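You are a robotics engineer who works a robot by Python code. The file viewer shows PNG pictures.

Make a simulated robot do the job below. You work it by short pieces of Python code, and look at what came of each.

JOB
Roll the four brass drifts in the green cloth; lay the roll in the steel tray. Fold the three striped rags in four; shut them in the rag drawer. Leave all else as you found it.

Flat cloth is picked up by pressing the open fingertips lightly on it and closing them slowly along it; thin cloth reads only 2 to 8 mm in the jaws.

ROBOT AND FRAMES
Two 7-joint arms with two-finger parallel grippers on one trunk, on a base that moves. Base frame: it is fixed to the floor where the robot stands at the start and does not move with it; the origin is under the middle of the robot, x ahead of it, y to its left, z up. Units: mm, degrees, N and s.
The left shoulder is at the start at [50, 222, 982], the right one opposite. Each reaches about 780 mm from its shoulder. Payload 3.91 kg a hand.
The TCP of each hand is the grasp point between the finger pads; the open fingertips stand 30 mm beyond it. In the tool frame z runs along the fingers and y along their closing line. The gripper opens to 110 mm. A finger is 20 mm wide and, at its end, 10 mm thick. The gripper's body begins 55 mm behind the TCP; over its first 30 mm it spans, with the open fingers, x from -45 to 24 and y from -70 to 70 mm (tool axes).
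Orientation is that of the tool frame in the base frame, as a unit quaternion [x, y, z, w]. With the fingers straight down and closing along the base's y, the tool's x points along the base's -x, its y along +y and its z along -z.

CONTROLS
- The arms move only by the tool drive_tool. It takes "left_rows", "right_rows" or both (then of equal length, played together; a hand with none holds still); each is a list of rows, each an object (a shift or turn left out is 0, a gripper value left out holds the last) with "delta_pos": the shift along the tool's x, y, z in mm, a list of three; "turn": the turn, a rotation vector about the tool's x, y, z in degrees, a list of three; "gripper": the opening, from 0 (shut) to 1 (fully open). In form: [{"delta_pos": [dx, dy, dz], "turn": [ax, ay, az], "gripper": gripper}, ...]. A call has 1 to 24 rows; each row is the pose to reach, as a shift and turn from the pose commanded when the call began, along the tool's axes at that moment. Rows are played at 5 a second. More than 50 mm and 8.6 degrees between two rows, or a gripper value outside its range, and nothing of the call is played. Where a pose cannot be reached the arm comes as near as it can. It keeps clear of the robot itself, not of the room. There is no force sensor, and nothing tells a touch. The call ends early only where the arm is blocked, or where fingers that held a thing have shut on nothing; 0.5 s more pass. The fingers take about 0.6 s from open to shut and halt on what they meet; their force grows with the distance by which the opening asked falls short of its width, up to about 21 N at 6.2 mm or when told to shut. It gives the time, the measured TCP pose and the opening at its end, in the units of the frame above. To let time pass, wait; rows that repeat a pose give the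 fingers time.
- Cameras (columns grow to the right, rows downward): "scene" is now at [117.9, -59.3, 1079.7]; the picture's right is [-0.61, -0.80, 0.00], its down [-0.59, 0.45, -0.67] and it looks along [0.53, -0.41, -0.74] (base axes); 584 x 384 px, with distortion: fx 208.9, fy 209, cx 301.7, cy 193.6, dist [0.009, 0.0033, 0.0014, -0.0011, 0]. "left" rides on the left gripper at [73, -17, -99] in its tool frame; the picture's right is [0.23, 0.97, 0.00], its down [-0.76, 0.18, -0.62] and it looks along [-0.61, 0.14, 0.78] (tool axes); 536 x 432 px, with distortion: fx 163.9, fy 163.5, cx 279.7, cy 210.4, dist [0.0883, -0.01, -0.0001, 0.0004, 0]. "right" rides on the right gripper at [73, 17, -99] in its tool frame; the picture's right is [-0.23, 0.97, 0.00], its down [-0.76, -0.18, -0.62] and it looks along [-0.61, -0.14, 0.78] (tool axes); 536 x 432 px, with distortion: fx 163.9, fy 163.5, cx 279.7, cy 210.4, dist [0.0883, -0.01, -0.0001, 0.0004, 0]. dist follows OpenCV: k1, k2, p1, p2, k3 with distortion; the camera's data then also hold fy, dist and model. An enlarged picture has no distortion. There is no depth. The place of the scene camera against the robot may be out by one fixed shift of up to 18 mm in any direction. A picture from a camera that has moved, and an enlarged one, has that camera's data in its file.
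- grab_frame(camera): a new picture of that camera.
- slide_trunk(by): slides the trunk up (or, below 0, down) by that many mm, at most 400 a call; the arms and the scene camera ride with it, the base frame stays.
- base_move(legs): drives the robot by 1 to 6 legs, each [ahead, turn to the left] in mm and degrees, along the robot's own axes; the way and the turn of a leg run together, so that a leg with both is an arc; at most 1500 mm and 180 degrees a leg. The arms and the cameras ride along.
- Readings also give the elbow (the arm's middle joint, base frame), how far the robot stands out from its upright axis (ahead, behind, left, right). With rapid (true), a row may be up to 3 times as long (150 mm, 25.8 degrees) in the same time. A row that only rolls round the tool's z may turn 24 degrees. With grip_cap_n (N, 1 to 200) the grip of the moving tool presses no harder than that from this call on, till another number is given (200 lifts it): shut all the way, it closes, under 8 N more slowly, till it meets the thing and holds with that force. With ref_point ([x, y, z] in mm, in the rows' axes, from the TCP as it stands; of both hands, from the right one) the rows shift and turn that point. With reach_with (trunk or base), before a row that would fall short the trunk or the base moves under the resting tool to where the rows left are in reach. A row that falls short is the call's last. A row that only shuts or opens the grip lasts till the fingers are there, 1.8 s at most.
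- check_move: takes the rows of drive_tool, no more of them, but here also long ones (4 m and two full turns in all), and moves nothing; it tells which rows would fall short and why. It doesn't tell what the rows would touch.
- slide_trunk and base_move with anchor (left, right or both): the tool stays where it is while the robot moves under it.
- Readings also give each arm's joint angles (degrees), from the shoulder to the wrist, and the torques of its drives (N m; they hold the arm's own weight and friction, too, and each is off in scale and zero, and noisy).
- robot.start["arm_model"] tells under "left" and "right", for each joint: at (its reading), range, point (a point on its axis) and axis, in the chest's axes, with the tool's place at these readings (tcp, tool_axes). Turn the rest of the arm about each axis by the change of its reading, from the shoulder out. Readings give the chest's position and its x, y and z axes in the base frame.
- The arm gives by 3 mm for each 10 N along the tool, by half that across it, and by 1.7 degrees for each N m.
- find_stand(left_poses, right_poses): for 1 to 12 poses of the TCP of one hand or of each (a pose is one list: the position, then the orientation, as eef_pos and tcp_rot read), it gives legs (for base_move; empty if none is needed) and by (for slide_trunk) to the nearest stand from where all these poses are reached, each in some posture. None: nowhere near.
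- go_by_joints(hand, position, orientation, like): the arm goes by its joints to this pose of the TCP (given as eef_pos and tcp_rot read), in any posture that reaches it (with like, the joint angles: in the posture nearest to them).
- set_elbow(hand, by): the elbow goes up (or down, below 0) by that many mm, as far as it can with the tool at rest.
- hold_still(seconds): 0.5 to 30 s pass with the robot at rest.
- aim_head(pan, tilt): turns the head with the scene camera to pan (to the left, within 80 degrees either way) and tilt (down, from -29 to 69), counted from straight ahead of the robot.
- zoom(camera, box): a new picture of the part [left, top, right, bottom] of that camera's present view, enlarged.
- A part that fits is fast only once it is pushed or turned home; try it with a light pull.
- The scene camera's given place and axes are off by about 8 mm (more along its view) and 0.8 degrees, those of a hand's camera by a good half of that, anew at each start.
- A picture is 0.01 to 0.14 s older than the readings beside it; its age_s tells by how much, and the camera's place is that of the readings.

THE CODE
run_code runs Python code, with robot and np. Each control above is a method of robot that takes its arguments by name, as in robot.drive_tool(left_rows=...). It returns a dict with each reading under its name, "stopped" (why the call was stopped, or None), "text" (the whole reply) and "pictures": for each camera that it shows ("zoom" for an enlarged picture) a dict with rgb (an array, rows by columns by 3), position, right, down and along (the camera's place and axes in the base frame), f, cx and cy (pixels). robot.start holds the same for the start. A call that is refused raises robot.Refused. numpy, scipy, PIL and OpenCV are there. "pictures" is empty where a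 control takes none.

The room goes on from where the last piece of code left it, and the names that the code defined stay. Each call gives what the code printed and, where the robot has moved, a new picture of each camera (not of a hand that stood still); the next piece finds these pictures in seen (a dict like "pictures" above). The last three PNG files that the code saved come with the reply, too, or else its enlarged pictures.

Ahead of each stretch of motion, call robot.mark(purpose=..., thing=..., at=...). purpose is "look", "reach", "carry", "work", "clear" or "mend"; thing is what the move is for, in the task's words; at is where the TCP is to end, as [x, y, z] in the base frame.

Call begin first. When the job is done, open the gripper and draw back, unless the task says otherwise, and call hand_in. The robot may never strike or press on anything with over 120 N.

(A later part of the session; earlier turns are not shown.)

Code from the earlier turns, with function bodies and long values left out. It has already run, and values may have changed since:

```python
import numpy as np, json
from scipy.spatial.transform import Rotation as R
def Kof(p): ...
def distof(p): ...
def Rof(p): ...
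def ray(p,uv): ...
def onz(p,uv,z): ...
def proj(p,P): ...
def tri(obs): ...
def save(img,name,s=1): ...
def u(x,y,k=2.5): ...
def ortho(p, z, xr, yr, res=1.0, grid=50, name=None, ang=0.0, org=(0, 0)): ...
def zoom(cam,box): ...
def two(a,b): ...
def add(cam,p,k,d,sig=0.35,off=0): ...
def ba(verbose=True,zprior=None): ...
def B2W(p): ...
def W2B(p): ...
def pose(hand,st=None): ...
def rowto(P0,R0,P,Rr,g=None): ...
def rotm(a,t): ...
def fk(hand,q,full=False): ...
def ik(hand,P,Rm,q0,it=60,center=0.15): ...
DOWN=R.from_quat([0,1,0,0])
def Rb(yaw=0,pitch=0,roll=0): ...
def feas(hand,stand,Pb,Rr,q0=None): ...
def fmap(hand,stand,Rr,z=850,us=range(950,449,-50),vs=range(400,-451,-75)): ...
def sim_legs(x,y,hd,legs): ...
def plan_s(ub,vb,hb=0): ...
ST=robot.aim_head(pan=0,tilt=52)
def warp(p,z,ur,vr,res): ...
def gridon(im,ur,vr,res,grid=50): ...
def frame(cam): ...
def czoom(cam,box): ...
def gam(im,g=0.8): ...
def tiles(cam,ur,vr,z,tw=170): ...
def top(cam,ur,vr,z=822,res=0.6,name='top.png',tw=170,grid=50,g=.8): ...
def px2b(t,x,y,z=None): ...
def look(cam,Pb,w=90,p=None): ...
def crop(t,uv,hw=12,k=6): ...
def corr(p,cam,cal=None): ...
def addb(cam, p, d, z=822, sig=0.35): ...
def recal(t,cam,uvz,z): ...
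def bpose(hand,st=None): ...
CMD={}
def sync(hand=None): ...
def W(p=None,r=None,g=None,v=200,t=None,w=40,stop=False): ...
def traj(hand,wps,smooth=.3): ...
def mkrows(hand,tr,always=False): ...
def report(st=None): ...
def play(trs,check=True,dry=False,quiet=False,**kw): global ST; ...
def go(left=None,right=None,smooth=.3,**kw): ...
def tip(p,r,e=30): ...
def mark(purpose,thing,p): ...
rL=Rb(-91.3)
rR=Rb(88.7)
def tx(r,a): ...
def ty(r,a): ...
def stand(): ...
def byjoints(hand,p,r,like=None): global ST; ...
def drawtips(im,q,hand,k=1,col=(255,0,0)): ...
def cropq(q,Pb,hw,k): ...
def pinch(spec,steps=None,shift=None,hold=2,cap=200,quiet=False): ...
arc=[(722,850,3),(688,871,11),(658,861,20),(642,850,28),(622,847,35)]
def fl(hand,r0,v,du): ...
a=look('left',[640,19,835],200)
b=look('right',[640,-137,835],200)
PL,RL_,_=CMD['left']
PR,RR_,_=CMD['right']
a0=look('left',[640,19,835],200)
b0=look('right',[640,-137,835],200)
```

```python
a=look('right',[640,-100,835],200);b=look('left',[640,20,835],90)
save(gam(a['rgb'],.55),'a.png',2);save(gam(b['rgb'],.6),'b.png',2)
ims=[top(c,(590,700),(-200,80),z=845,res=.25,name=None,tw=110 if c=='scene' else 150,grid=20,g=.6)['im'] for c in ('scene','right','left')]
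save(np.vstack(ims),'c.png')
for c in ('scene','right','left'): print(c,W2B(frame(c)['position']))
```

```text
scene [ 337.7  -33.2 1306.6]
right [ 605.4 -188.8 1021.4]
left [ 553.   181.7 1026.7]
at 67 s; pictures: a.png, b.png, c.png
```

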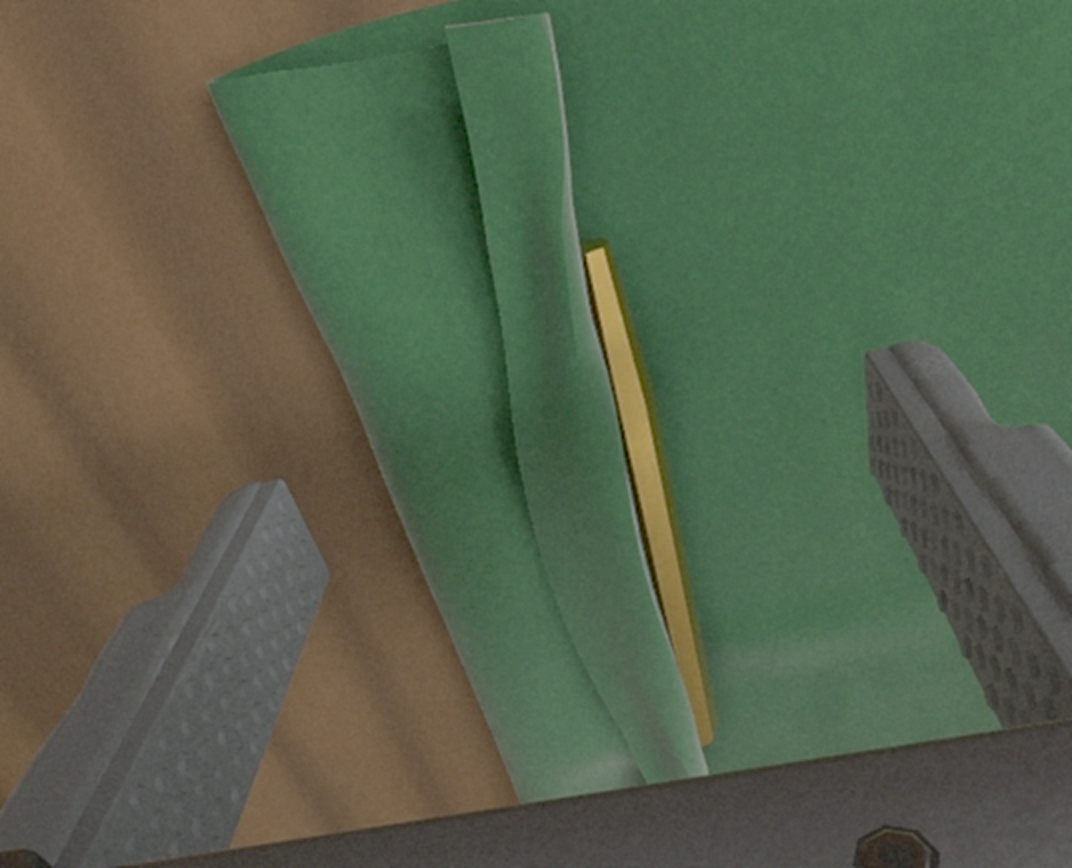

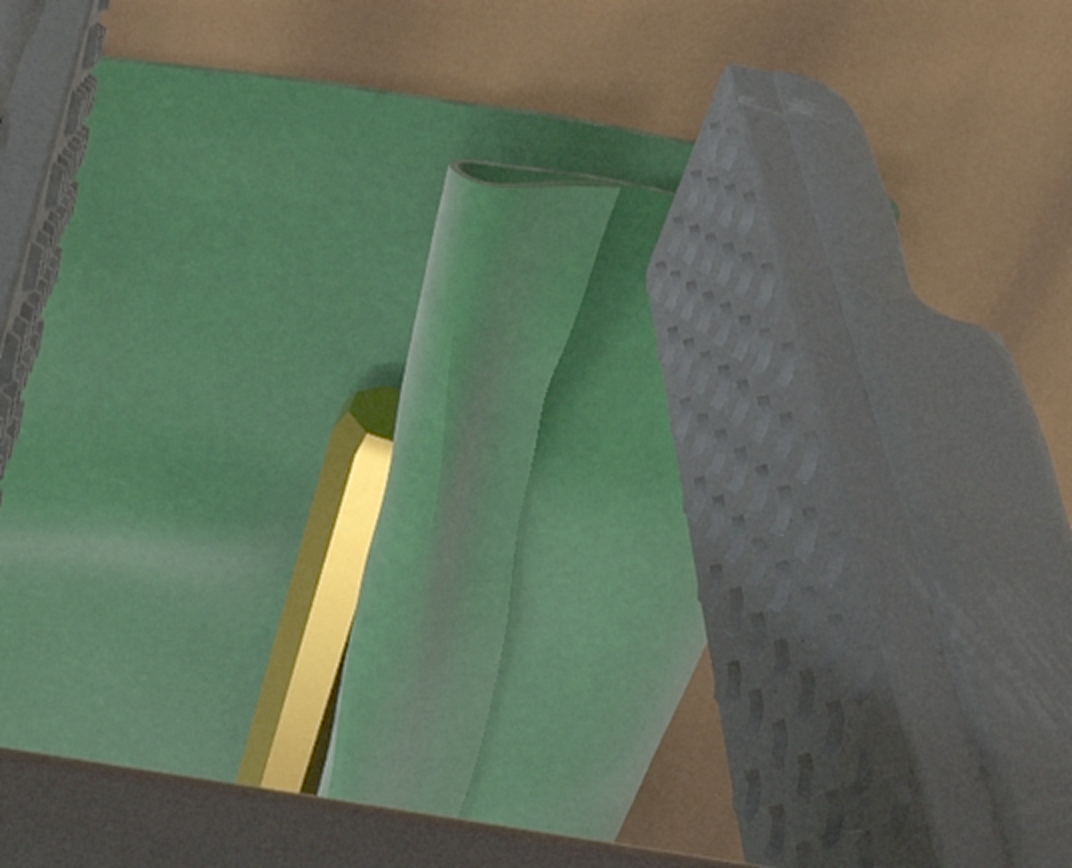

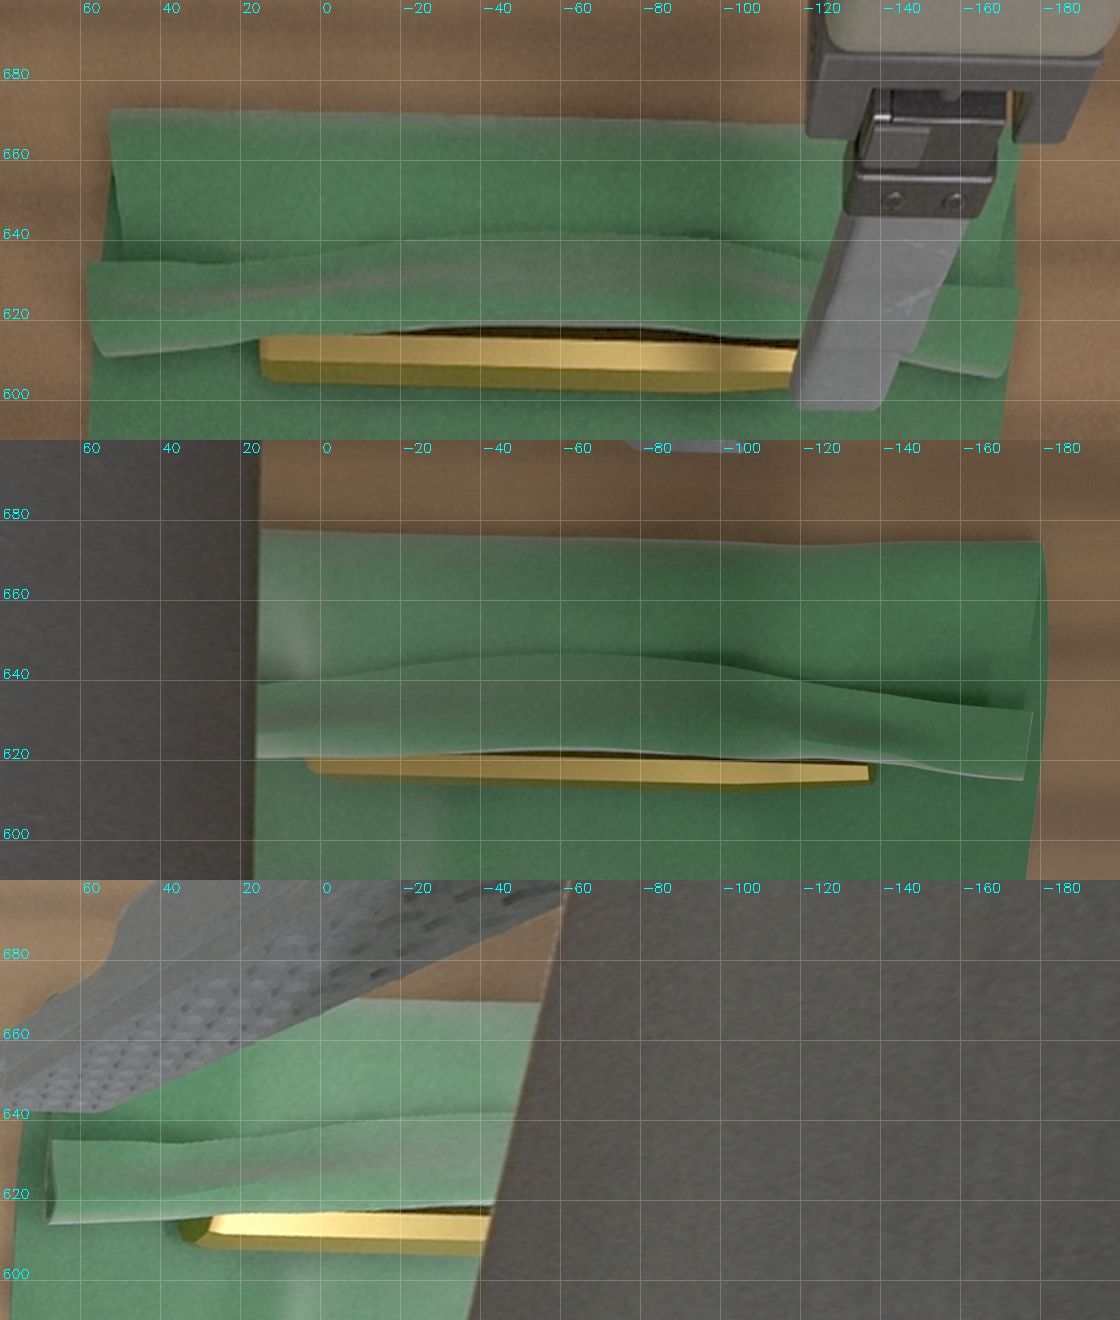

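```python
def RP(hand,pitch,yaw=None):
    return Rb((-91.3 if hand=='left' else 88.7) if yaw is None else yaw,pitch)
def nvec(pitch): a=np.radians(pitch);return np.array([np.cos(a),0,np.sin(a)])
def padW(hand,which,p,pitch,g,yaw=None,**kw):
    """waypoint with the tip edge of the far (+1) or near (-1) pad at p"""
    r=RP(hand,pitch,yaw);c=np.array(p,float)-which*g/2*nvec(pitch)
    return W(tip(c,r),r,g,**kw)
mark('mend','doubled hem of the green cloth',tip([632,-161,836],RP('right',-30)))
go(left=[padW('left',1,[655,46,872],-30,24,v=120),padW('left',1,[648,45,830],-30,24,v=50)],
   right=[padW('right',1,[648,-161,872],-30,24,v=120),padW('right',1,[641,-161,830],-30,24,v=50)])
a=look('left',[635,45,832],110);b=look('right',[630,-161,832],110)
save(gam(two(a,b),.55),'a.png',1.3)
save(gam(look('scene',[640,-59,828],150)['rgb']),'b.png',2)
```

```text
l at [651.9  45.  861.9] err [-0.7 -0.  -0.1] 0.2deg grip 24.6 q [79, 11, -111, 59, 114, -86, -48]
r at [ 645.6 -161.   862.4] err [0.  0.  0.4] 0.1deg grip 25.4 q [68, 22, -90, 66, 95, -96, -44]
chest [ 221.   -33.2 1212.3] clock 69.3 stopped None
at 69 s; pictures: scene, right, left, a.png, b.png
```

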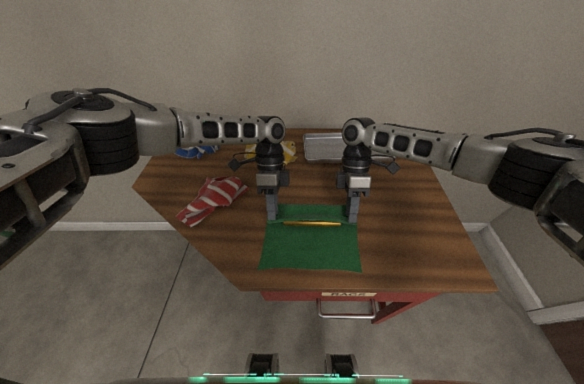

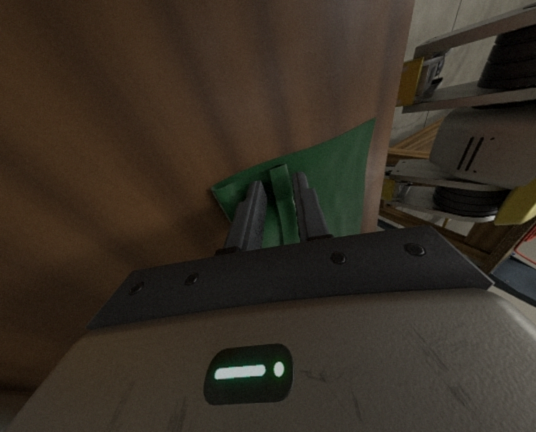

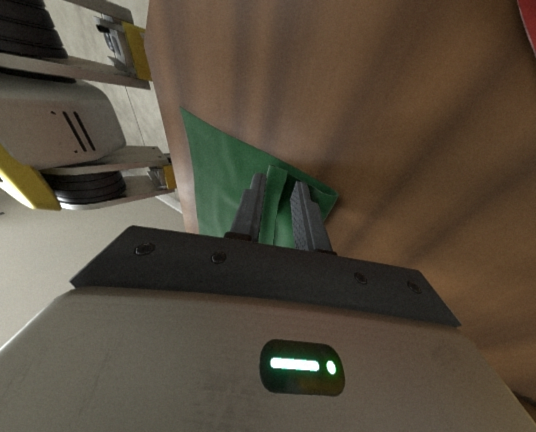

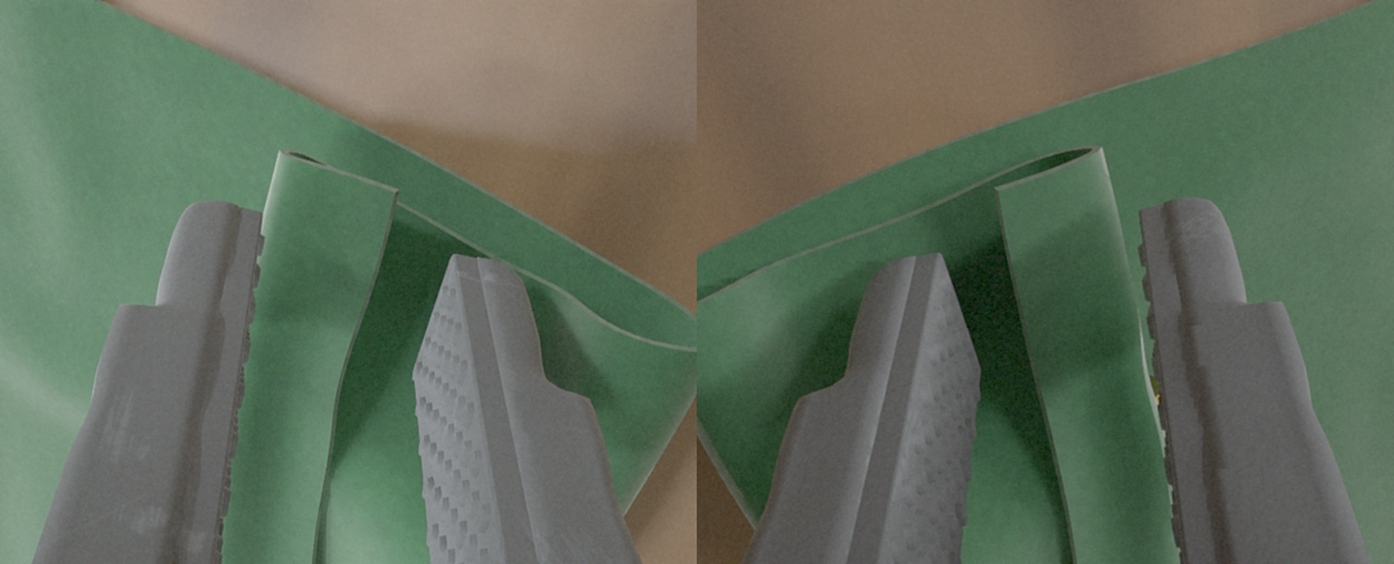

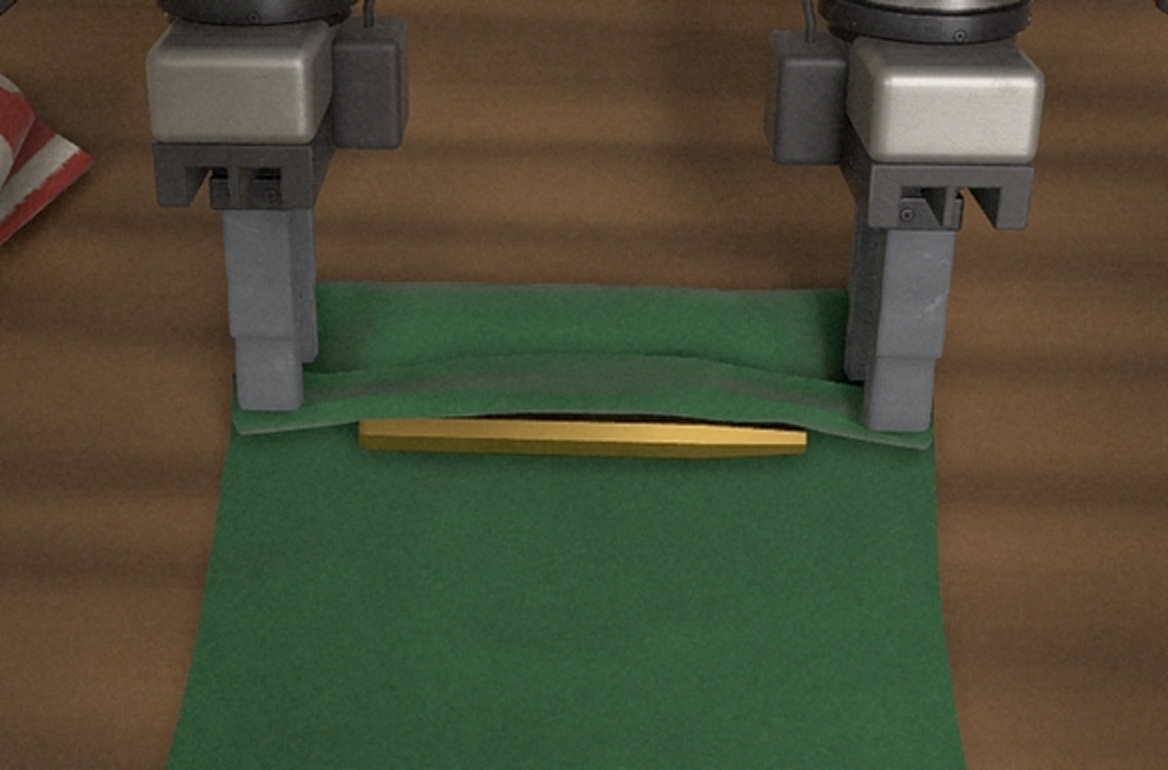

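```python
go(left=[padW('left',1,[635,45,829.5],-30,24,v=25),padW('left',1,[628,45,833],-20,24,v=25)],
   right=[padW('right',1,[628,-161,829.5],-30,24,v=25),padW('right',1,[622,-161,833.5],-20,24,v=25)])
a=look('left',[625,45,834],110);b=look('right',[620,-161,834],110)
save(gam(two(a,b),.55),'a.png',1.3)
save(gam(look('scene',[640,-59,828],150)['rgb']),'b.png',2)
```

```text
l at [626.5  44.4 865.2] err [-0.5 -0.6 -0.1] 0.2deg grip 24.6 q [84, 18, -114, 80, 107, -73, -35]
r at [ 620.6 -161.1  866. ] err [-0.4 -0.1  0.2] 0.3deg grip 25.4 q [69, 30, -91, 86, 89, -88, -33]
chest [ 221.   -33.3 1212.8] clock 71.2 stopped None
at 71 s; pictures: scene, right, left, a.png, b.png
```

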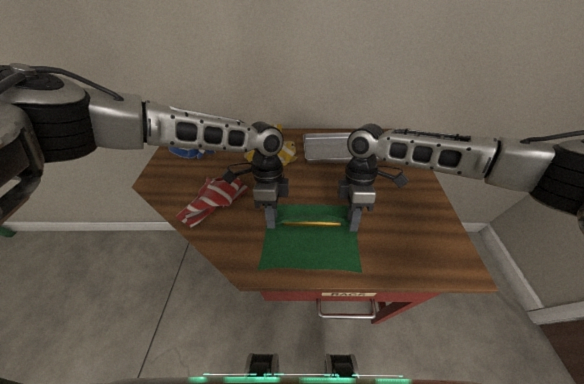

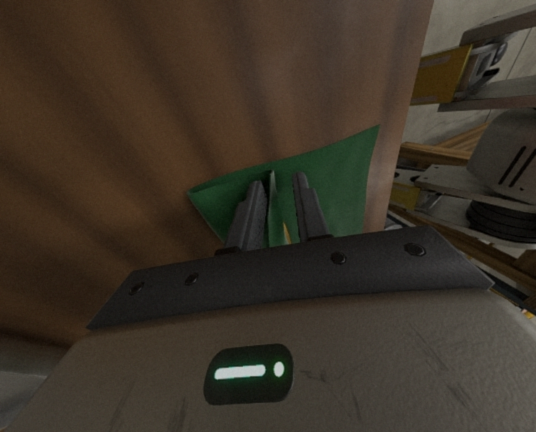

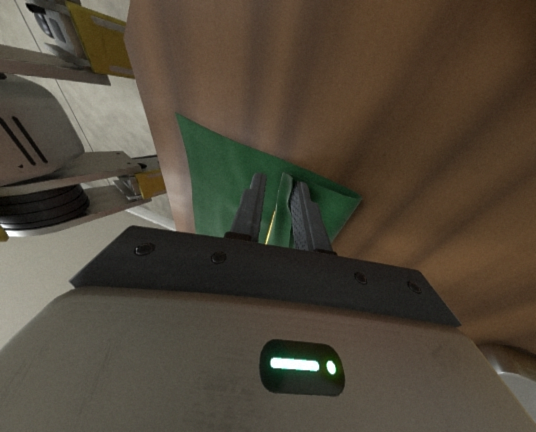

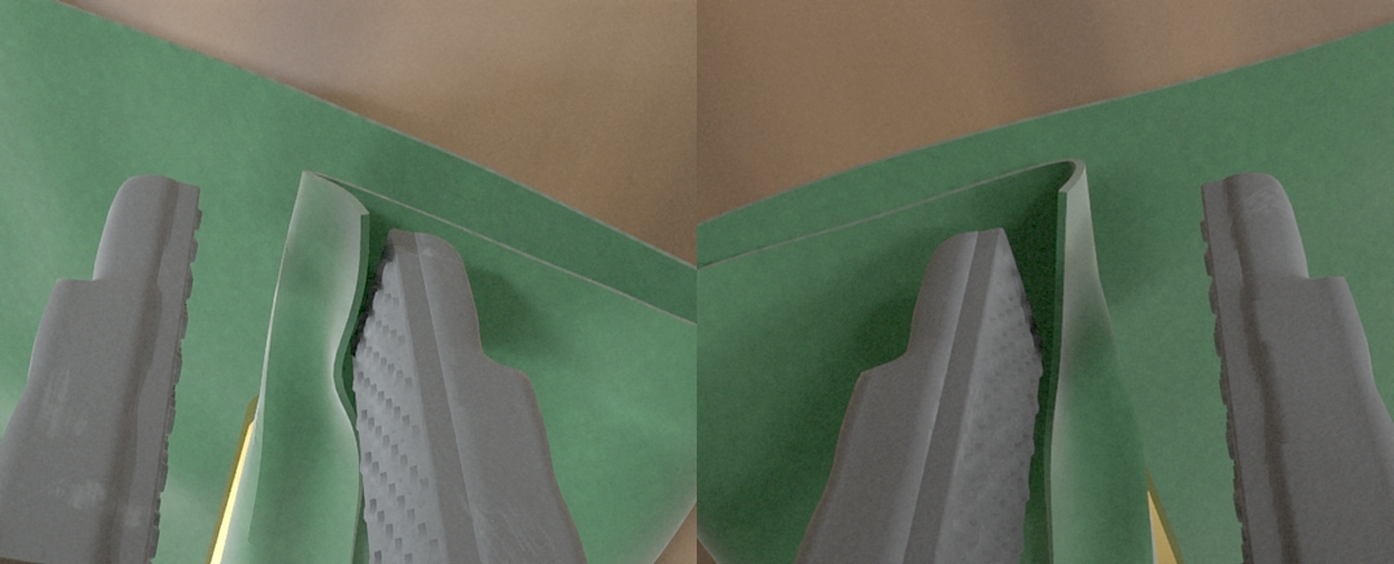

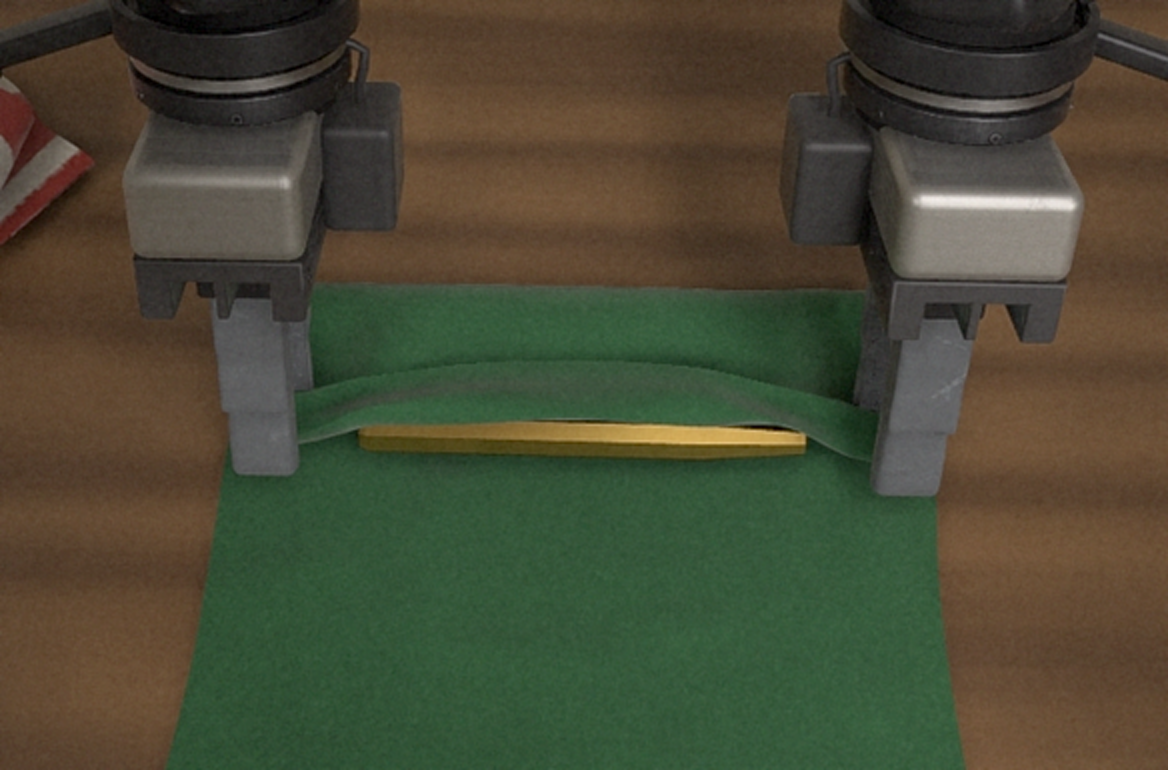

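```python
def onv(p,uv,v):
    d=W2B(ray(p,uv));o=W2B(p['position']);return o+d*((v-o[1])/d[:,1])[:,None]
k=1.3
print(onv(a,[u(365,213,k),u(305,173,k),u(345,190,k),u(690,320,k)],59))
print(onv(a,[u(390,230,k)],54.5),onv(a,[u(355,370,k),u(340,350,k)],35))
print(onv(b,[u(1062-697,192,k),u(1080-697,163,k),u(0,265,k)],-176))
print(onv(b,[u(1003-697,230,k)],-171),onv(b,[u(1042-697,365,k),u(1055-697,365,k)],-151))
q=look('scene',[620,35,835],60);q2=look('scene',[620,-150,835],60)
save(gam(two(q,q2),.6),'a.png',1.3)
```

```text
[[625.7  59.  842. ]
 [615.9  59.  837. ]
 [621.7  59.  837.7]
 [666.9  59.  839.4]]
[[628.4  54.5 834.9]] [[630.   35.  839.5]
 [626.7  35.  836.1]]
[[ 615.1 -176.   842.3]
 [ 610.7 -176.   836.2]
 [ 662.2 -176.   820.6]]
[[ 623.  -171.   835.4]] [[ 624.7 -151.   838.1]
 [ 623.1 -151.   839.4]]
at 71 s; pictures: a.png
```

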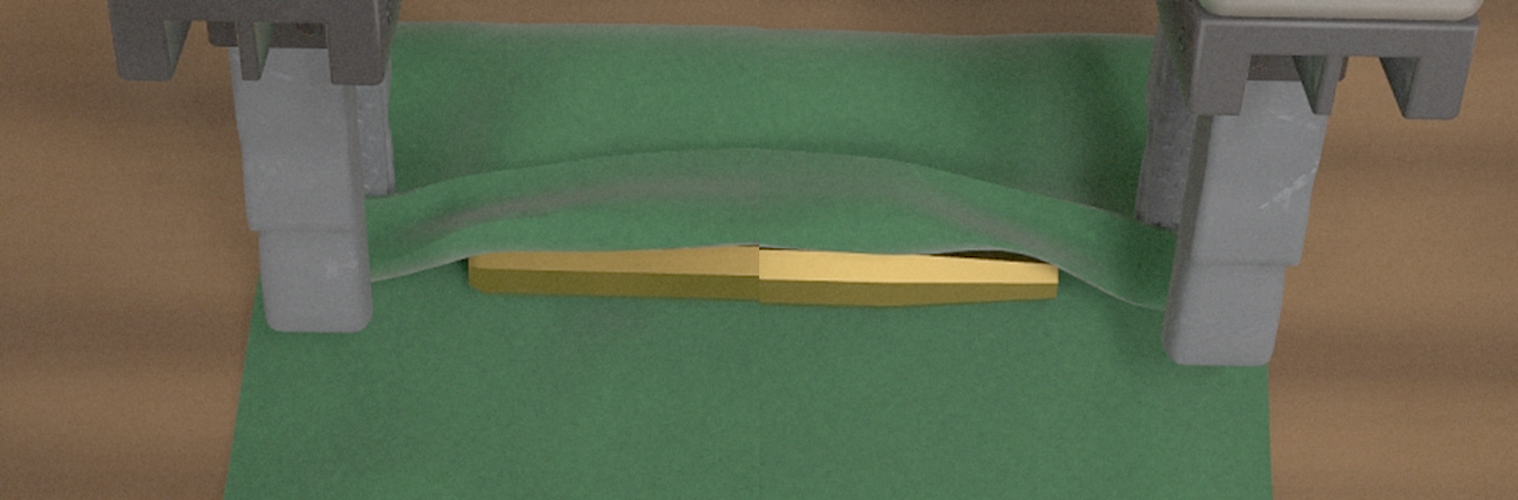

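```python
rows_=[]
for hand,vr in (('left',(-20,70)),('right',(-190,-100))):
    rows_.append(np.hstack([top(c,(595,660),vr,z=843,res=.15,name=None,tw=70 if c=='scene' else 110,grid=10,g=.55)['im'] for c in ('scene',hand)]))
save(np.vstack(rows_),'a.png')
for c in ('scene','right','left'): print(c,W2B(frame(c)['position']))
```

```text
scene [ 337.8  -33.3 1306.9]
right [ 634.6 -230.7  962.3]
left [645.2 115.9 960.8]
at 71 s; pictures: a.png
```

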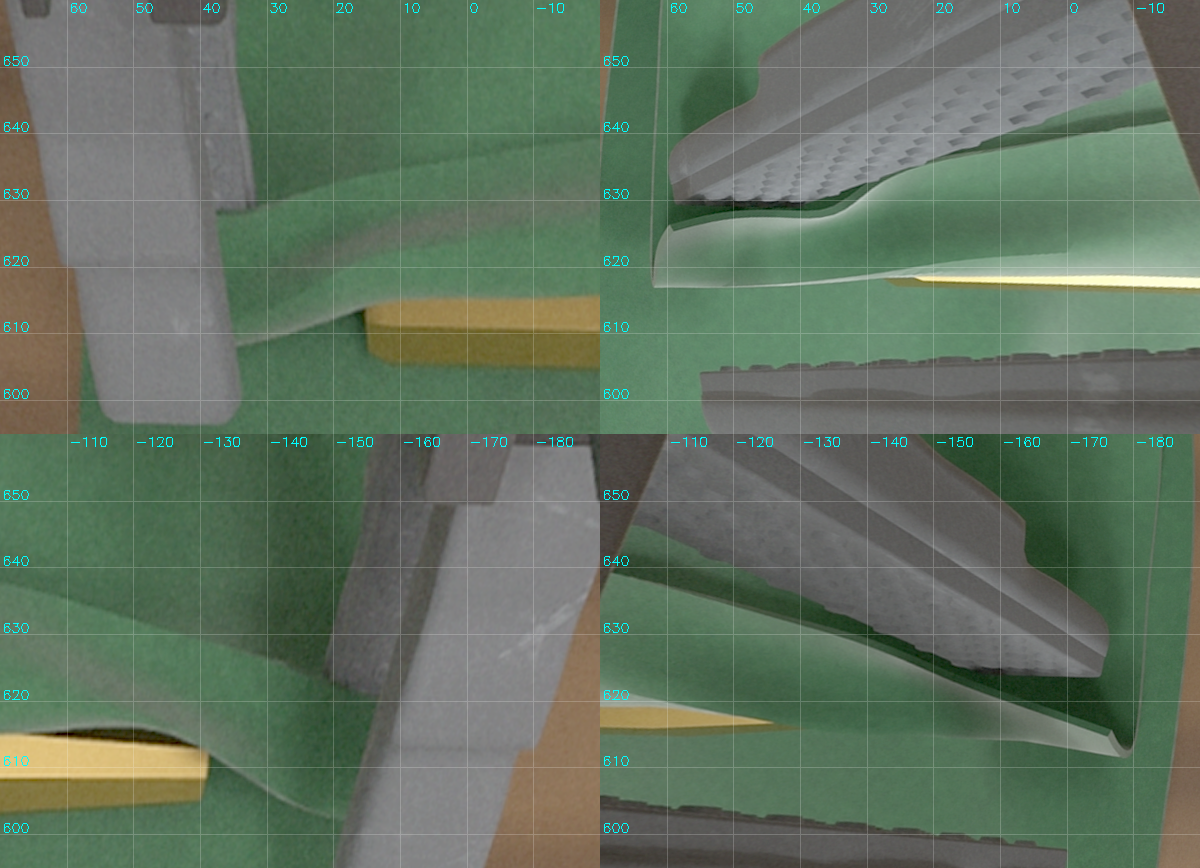

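```python
def closepad(spec,n=4,hold=2,quiet=False,cap=200,gend=3.5):
    """spec: hand -> (which, pad point, pitch[,yaw]); that pad stays while the other closes"""
    trs={}
    for h_,sp in spec.items():
        P,Rr,g=CMD[h_];w_=padW(h_,sp[0],sp[1],sp[2],gend,yaw=sp[3] if len(sp)>3 else None)
        from scipy.spatial.transform import Slerp
        sl=Slerp([0,1],R.concatenate([Rr,w_['r']]))
        trs[h_]=[(P+(w_['p']-P)*k/n,sl(k/n),g*(1-k/n)) for k in range(1,n+1)];trs[h_]+=[trs[h_][-1]]*hold
    return play(trs,grip_cap_n=cap,quiet=quiet)
closepad({'left':(1,[625,45,835],-12),'right':(1,[619.5,-161,835],-12)})
def tw_(hand,p,pitch,**kw): r=RP(hand,pitch,kw.pop('yaw',None));return W(tip(p,r),r,**kw)
mark('work','draw the cloth edge over the drifts',tip([585,-163,838],RP('right',30)))
go(left=[tw_('left',[613,46,848],5,v=40),tw_('left',[590,47,841],30,v=40)],
   right=[tw_('right',[608,-162,848],5,v=40),tw_('right',[585,-163,841],30,v=40)])
a=look('left',[610,25,834],160);b=look('right',[605,-141,834],160)
save(gam(two(a,b),.55),'a.png',1.3)
save(gam(look('scene',[620,-59,828],150)['rgb']),'b.png',2)
```

```text
l at [629.4  44.7 864.6] err [-0.1 -0.3 -0.1] 0.1deg grip 2.0 q [86, 20, -116, 87, 99, -68, -28]
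r at [ 624.1 -160.9  865.2] err [0.  0.1 0.5] 0.2deg grip 2.0 q [69, 33, -92, 92, 82, -83, -29]
chest [ 221.   -33.2 1212.8] clock 72.5 stopped None
l at [574.7  47.1 867.4] err [-0.3  0.1  0.4] 0.2deg grip 2.0 q [86, 21, -129, 124, 33, -74, 32]
r at [ 570.  -162.9  868.1] err [-0.   0.1  1.1] 0.4deg grip 2.0 q [62, 43, -104, 129, 22, -82, 10]
chest [ 220.9  -33.1 1214.3] clock 74.9 stopped None
at 75 s; pictures: scene, right, left, a.png, b.png
```

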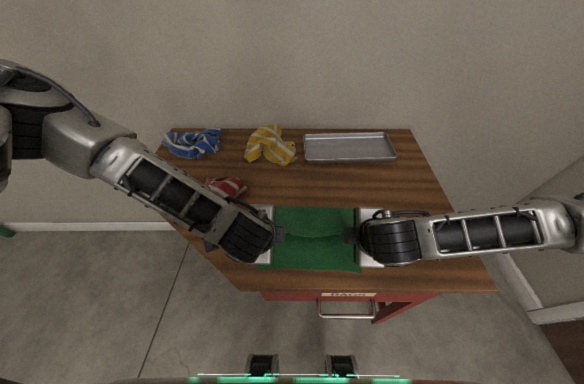

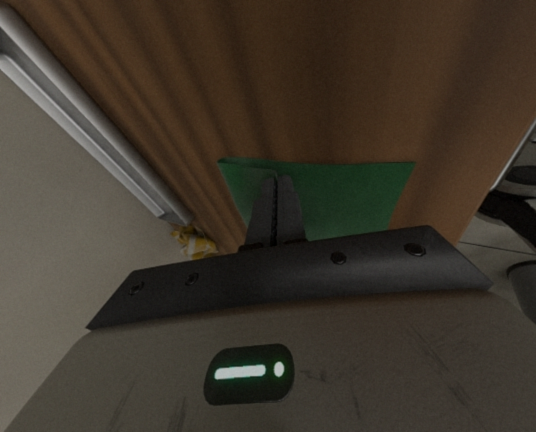

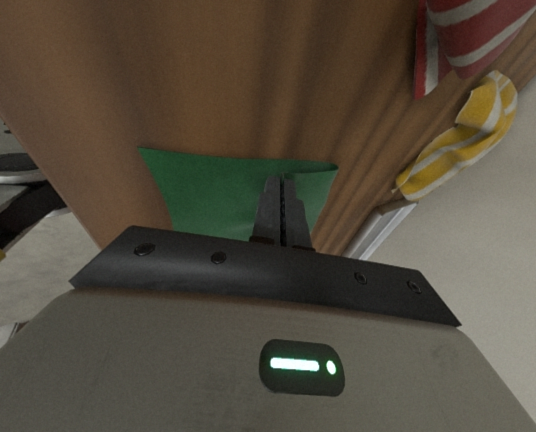

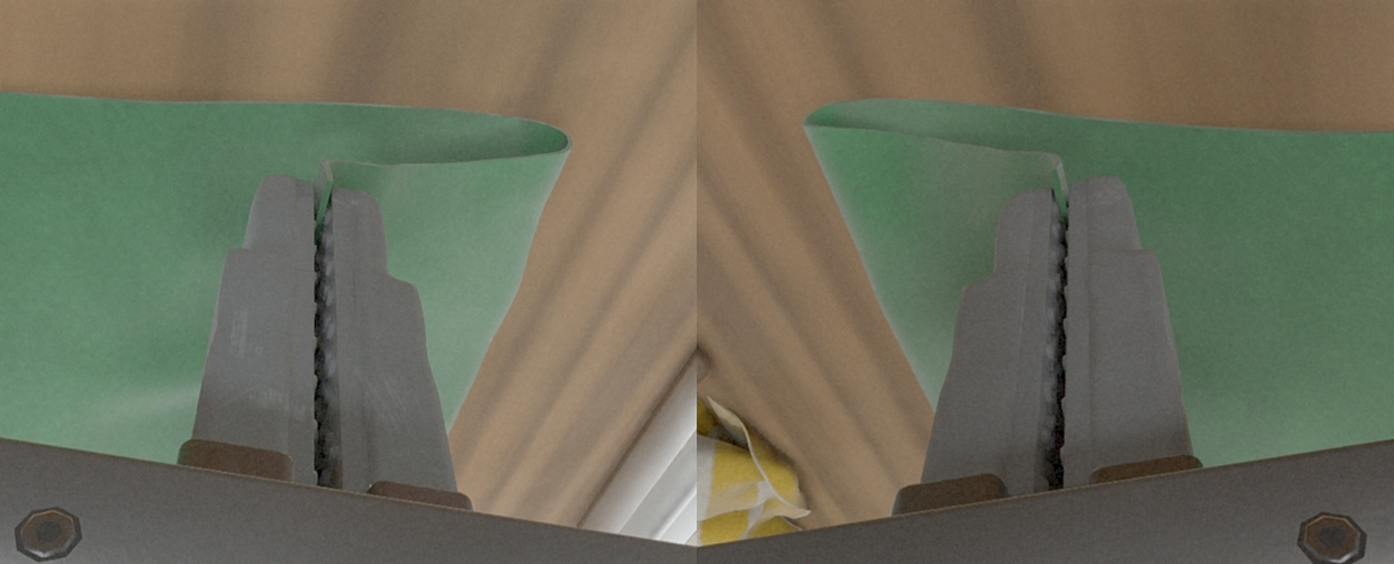

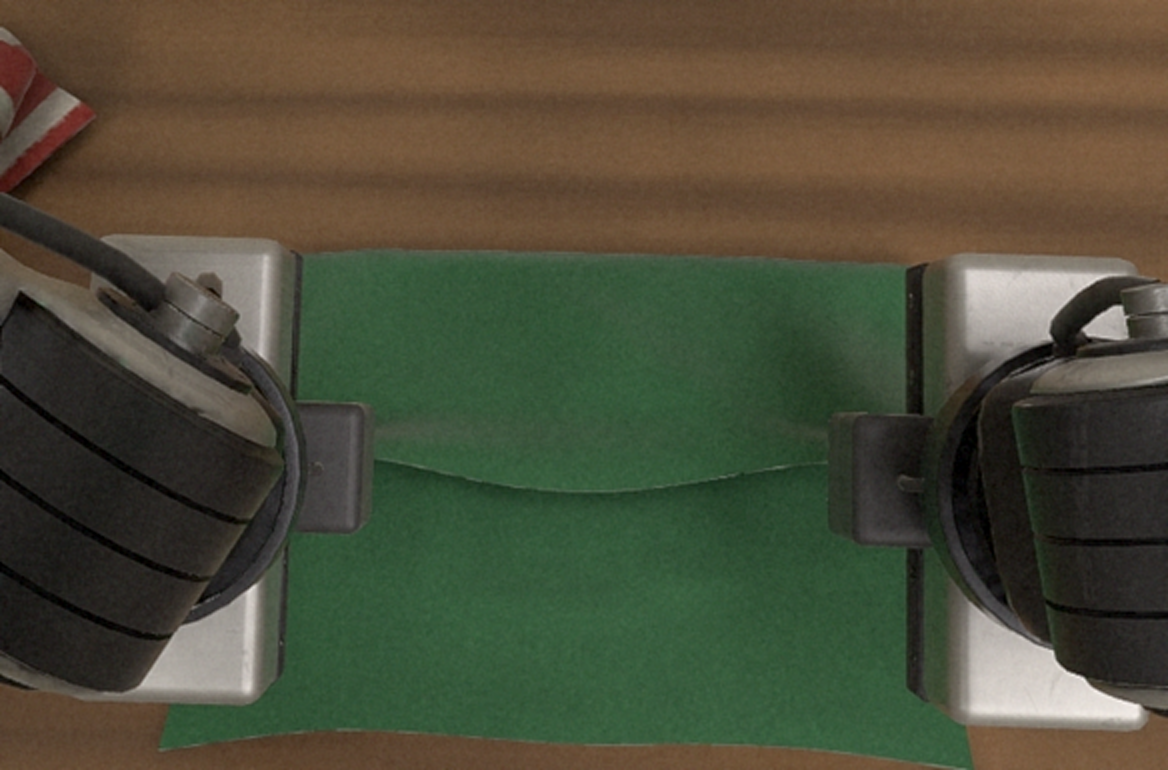

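```python
go(left=[tw_('left',[595,46,835],30,v=40,stop=True),padW('left',-1,[592,46,834],30,18,t=.4)],
   right=[tw_('right',[590,-162,835],30,v=40,stop=True),padW('right',-1,[587,-162,834],30,18,t=.4)],quiet=True)
mark('reach','drifts in the green cloth',tip([642,-59,828],rR))
go(left=[tw_('left',[578,50,865],30,v=80),tw_('left',[590,150,885],5,v=150)],
   right=[tw_('right',[573,-162,865],30,v=80),tw_('right',[640,-110,880],0,v=120,g=92)])
ims=[top(c,(550,700),(-200,80),z=830,res=.25,name=None,tw=110 if c=='scene' else 150,grid=20,g=.6)['im'] for c in ('scene','right')]
save(np.vstack(ims),'c.png')
a=look('left',[630,40,830],130);save(gam(a['rgb'],.6),'a.png',1.5)
```

```text
l at [587.3 150.1 914.9] err [-0.   0.1  0. ] 0.1deg grip 17.9 q [100, 46, -125, 122, 75, -62, -13]
r at [ 639.7 -109.8  910. ] err [-0.3  0.2 -0. ] 0.2deg grip 92.0 q [73, 27, -90, 98, 74, -84, -17]
chest [ 221.   -33.3 1213.4] clock 78.1 stopped None
at 78 s; pictures: scene, right, left, c.png, a.png
```

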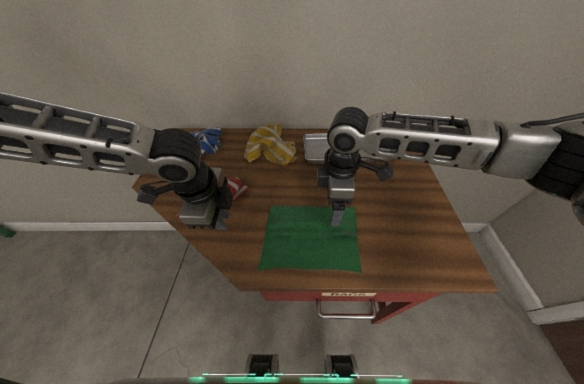

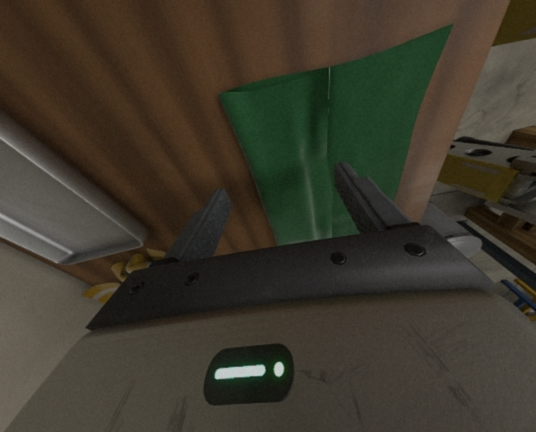

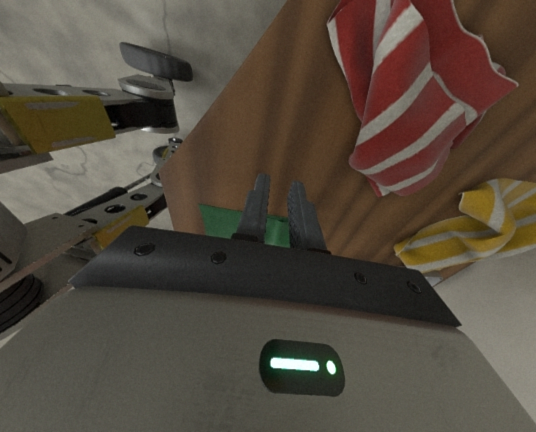

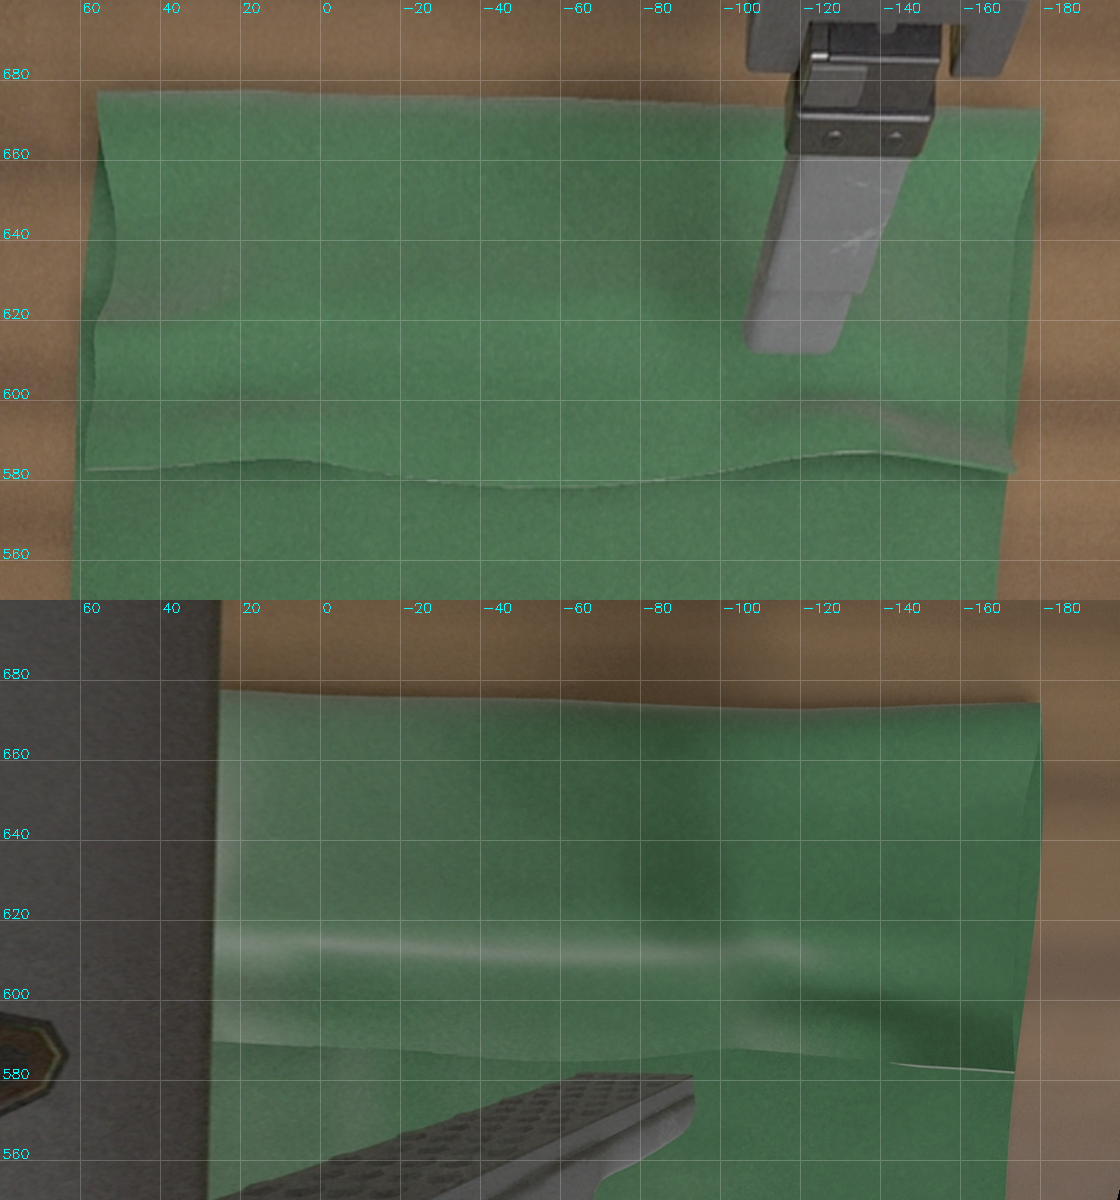

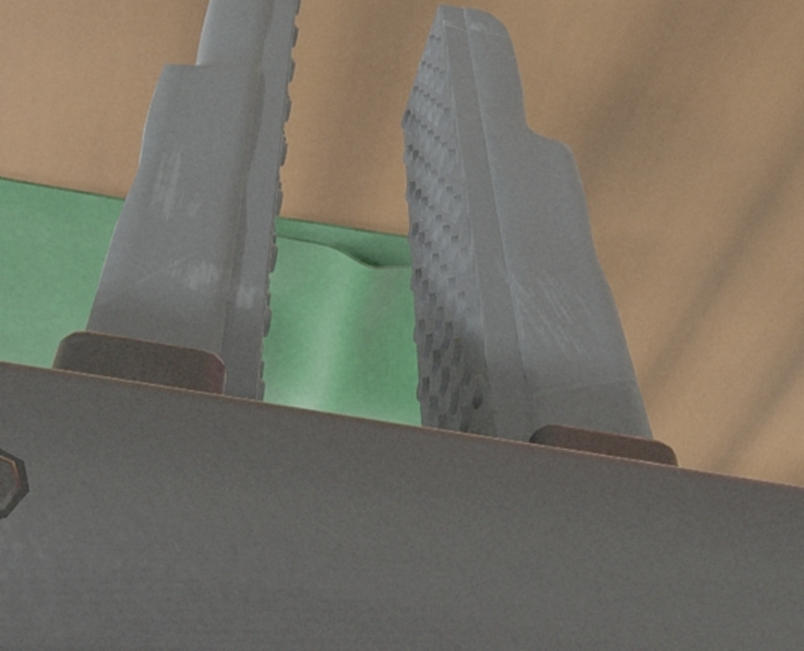

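```python
H=817.5
go(right=[padW('right',1,[682,-59,858],0,88,v=120),padW('right',1,[681,-59,826],0,88,v=50)],quiet=True)
# near pad travels, far pad comes in only 4 mm
trs=[]
for g in (82,76,70,64,58,52):
    w_=padW('right',1,[max(677,681-(88-g)/3),-59,826],0,max(g,62));trs.append((w_['p'],w_['r'],float(g)))
trs+=[trs[-1]]*2
play({'right':trs},grip_cap_n=200)
print(ST['right_joint torques'])
a=look('right',[640,-110,830],240);save(gam(a['rgb'],.55),'a.png',1.5)
save(gam(look('scene',[620,-59,828],130)['rgb']),'b.png',2)
```

```text
l at [587.2 150.2 914.9] err [-0.2  0.2  0. ] 0.2deg grip 17.9 q [100, 46, -125, 122, 75, -62, -13]
r at [645.3 -58.9 856.7] err [-0.7  0.1  0.7] 0.3deg grip 60.8 q [69, 16, -94, 86, 70, -80, -17]
chest [ 220.7  -33.2 1213.1] clock 82.5 stopped None
[12.13, -0.99, 5.61, 1.69, -0.52, 0.17, -0.07]
at 83 s; pictures: scene, right, a.png, b.png
```

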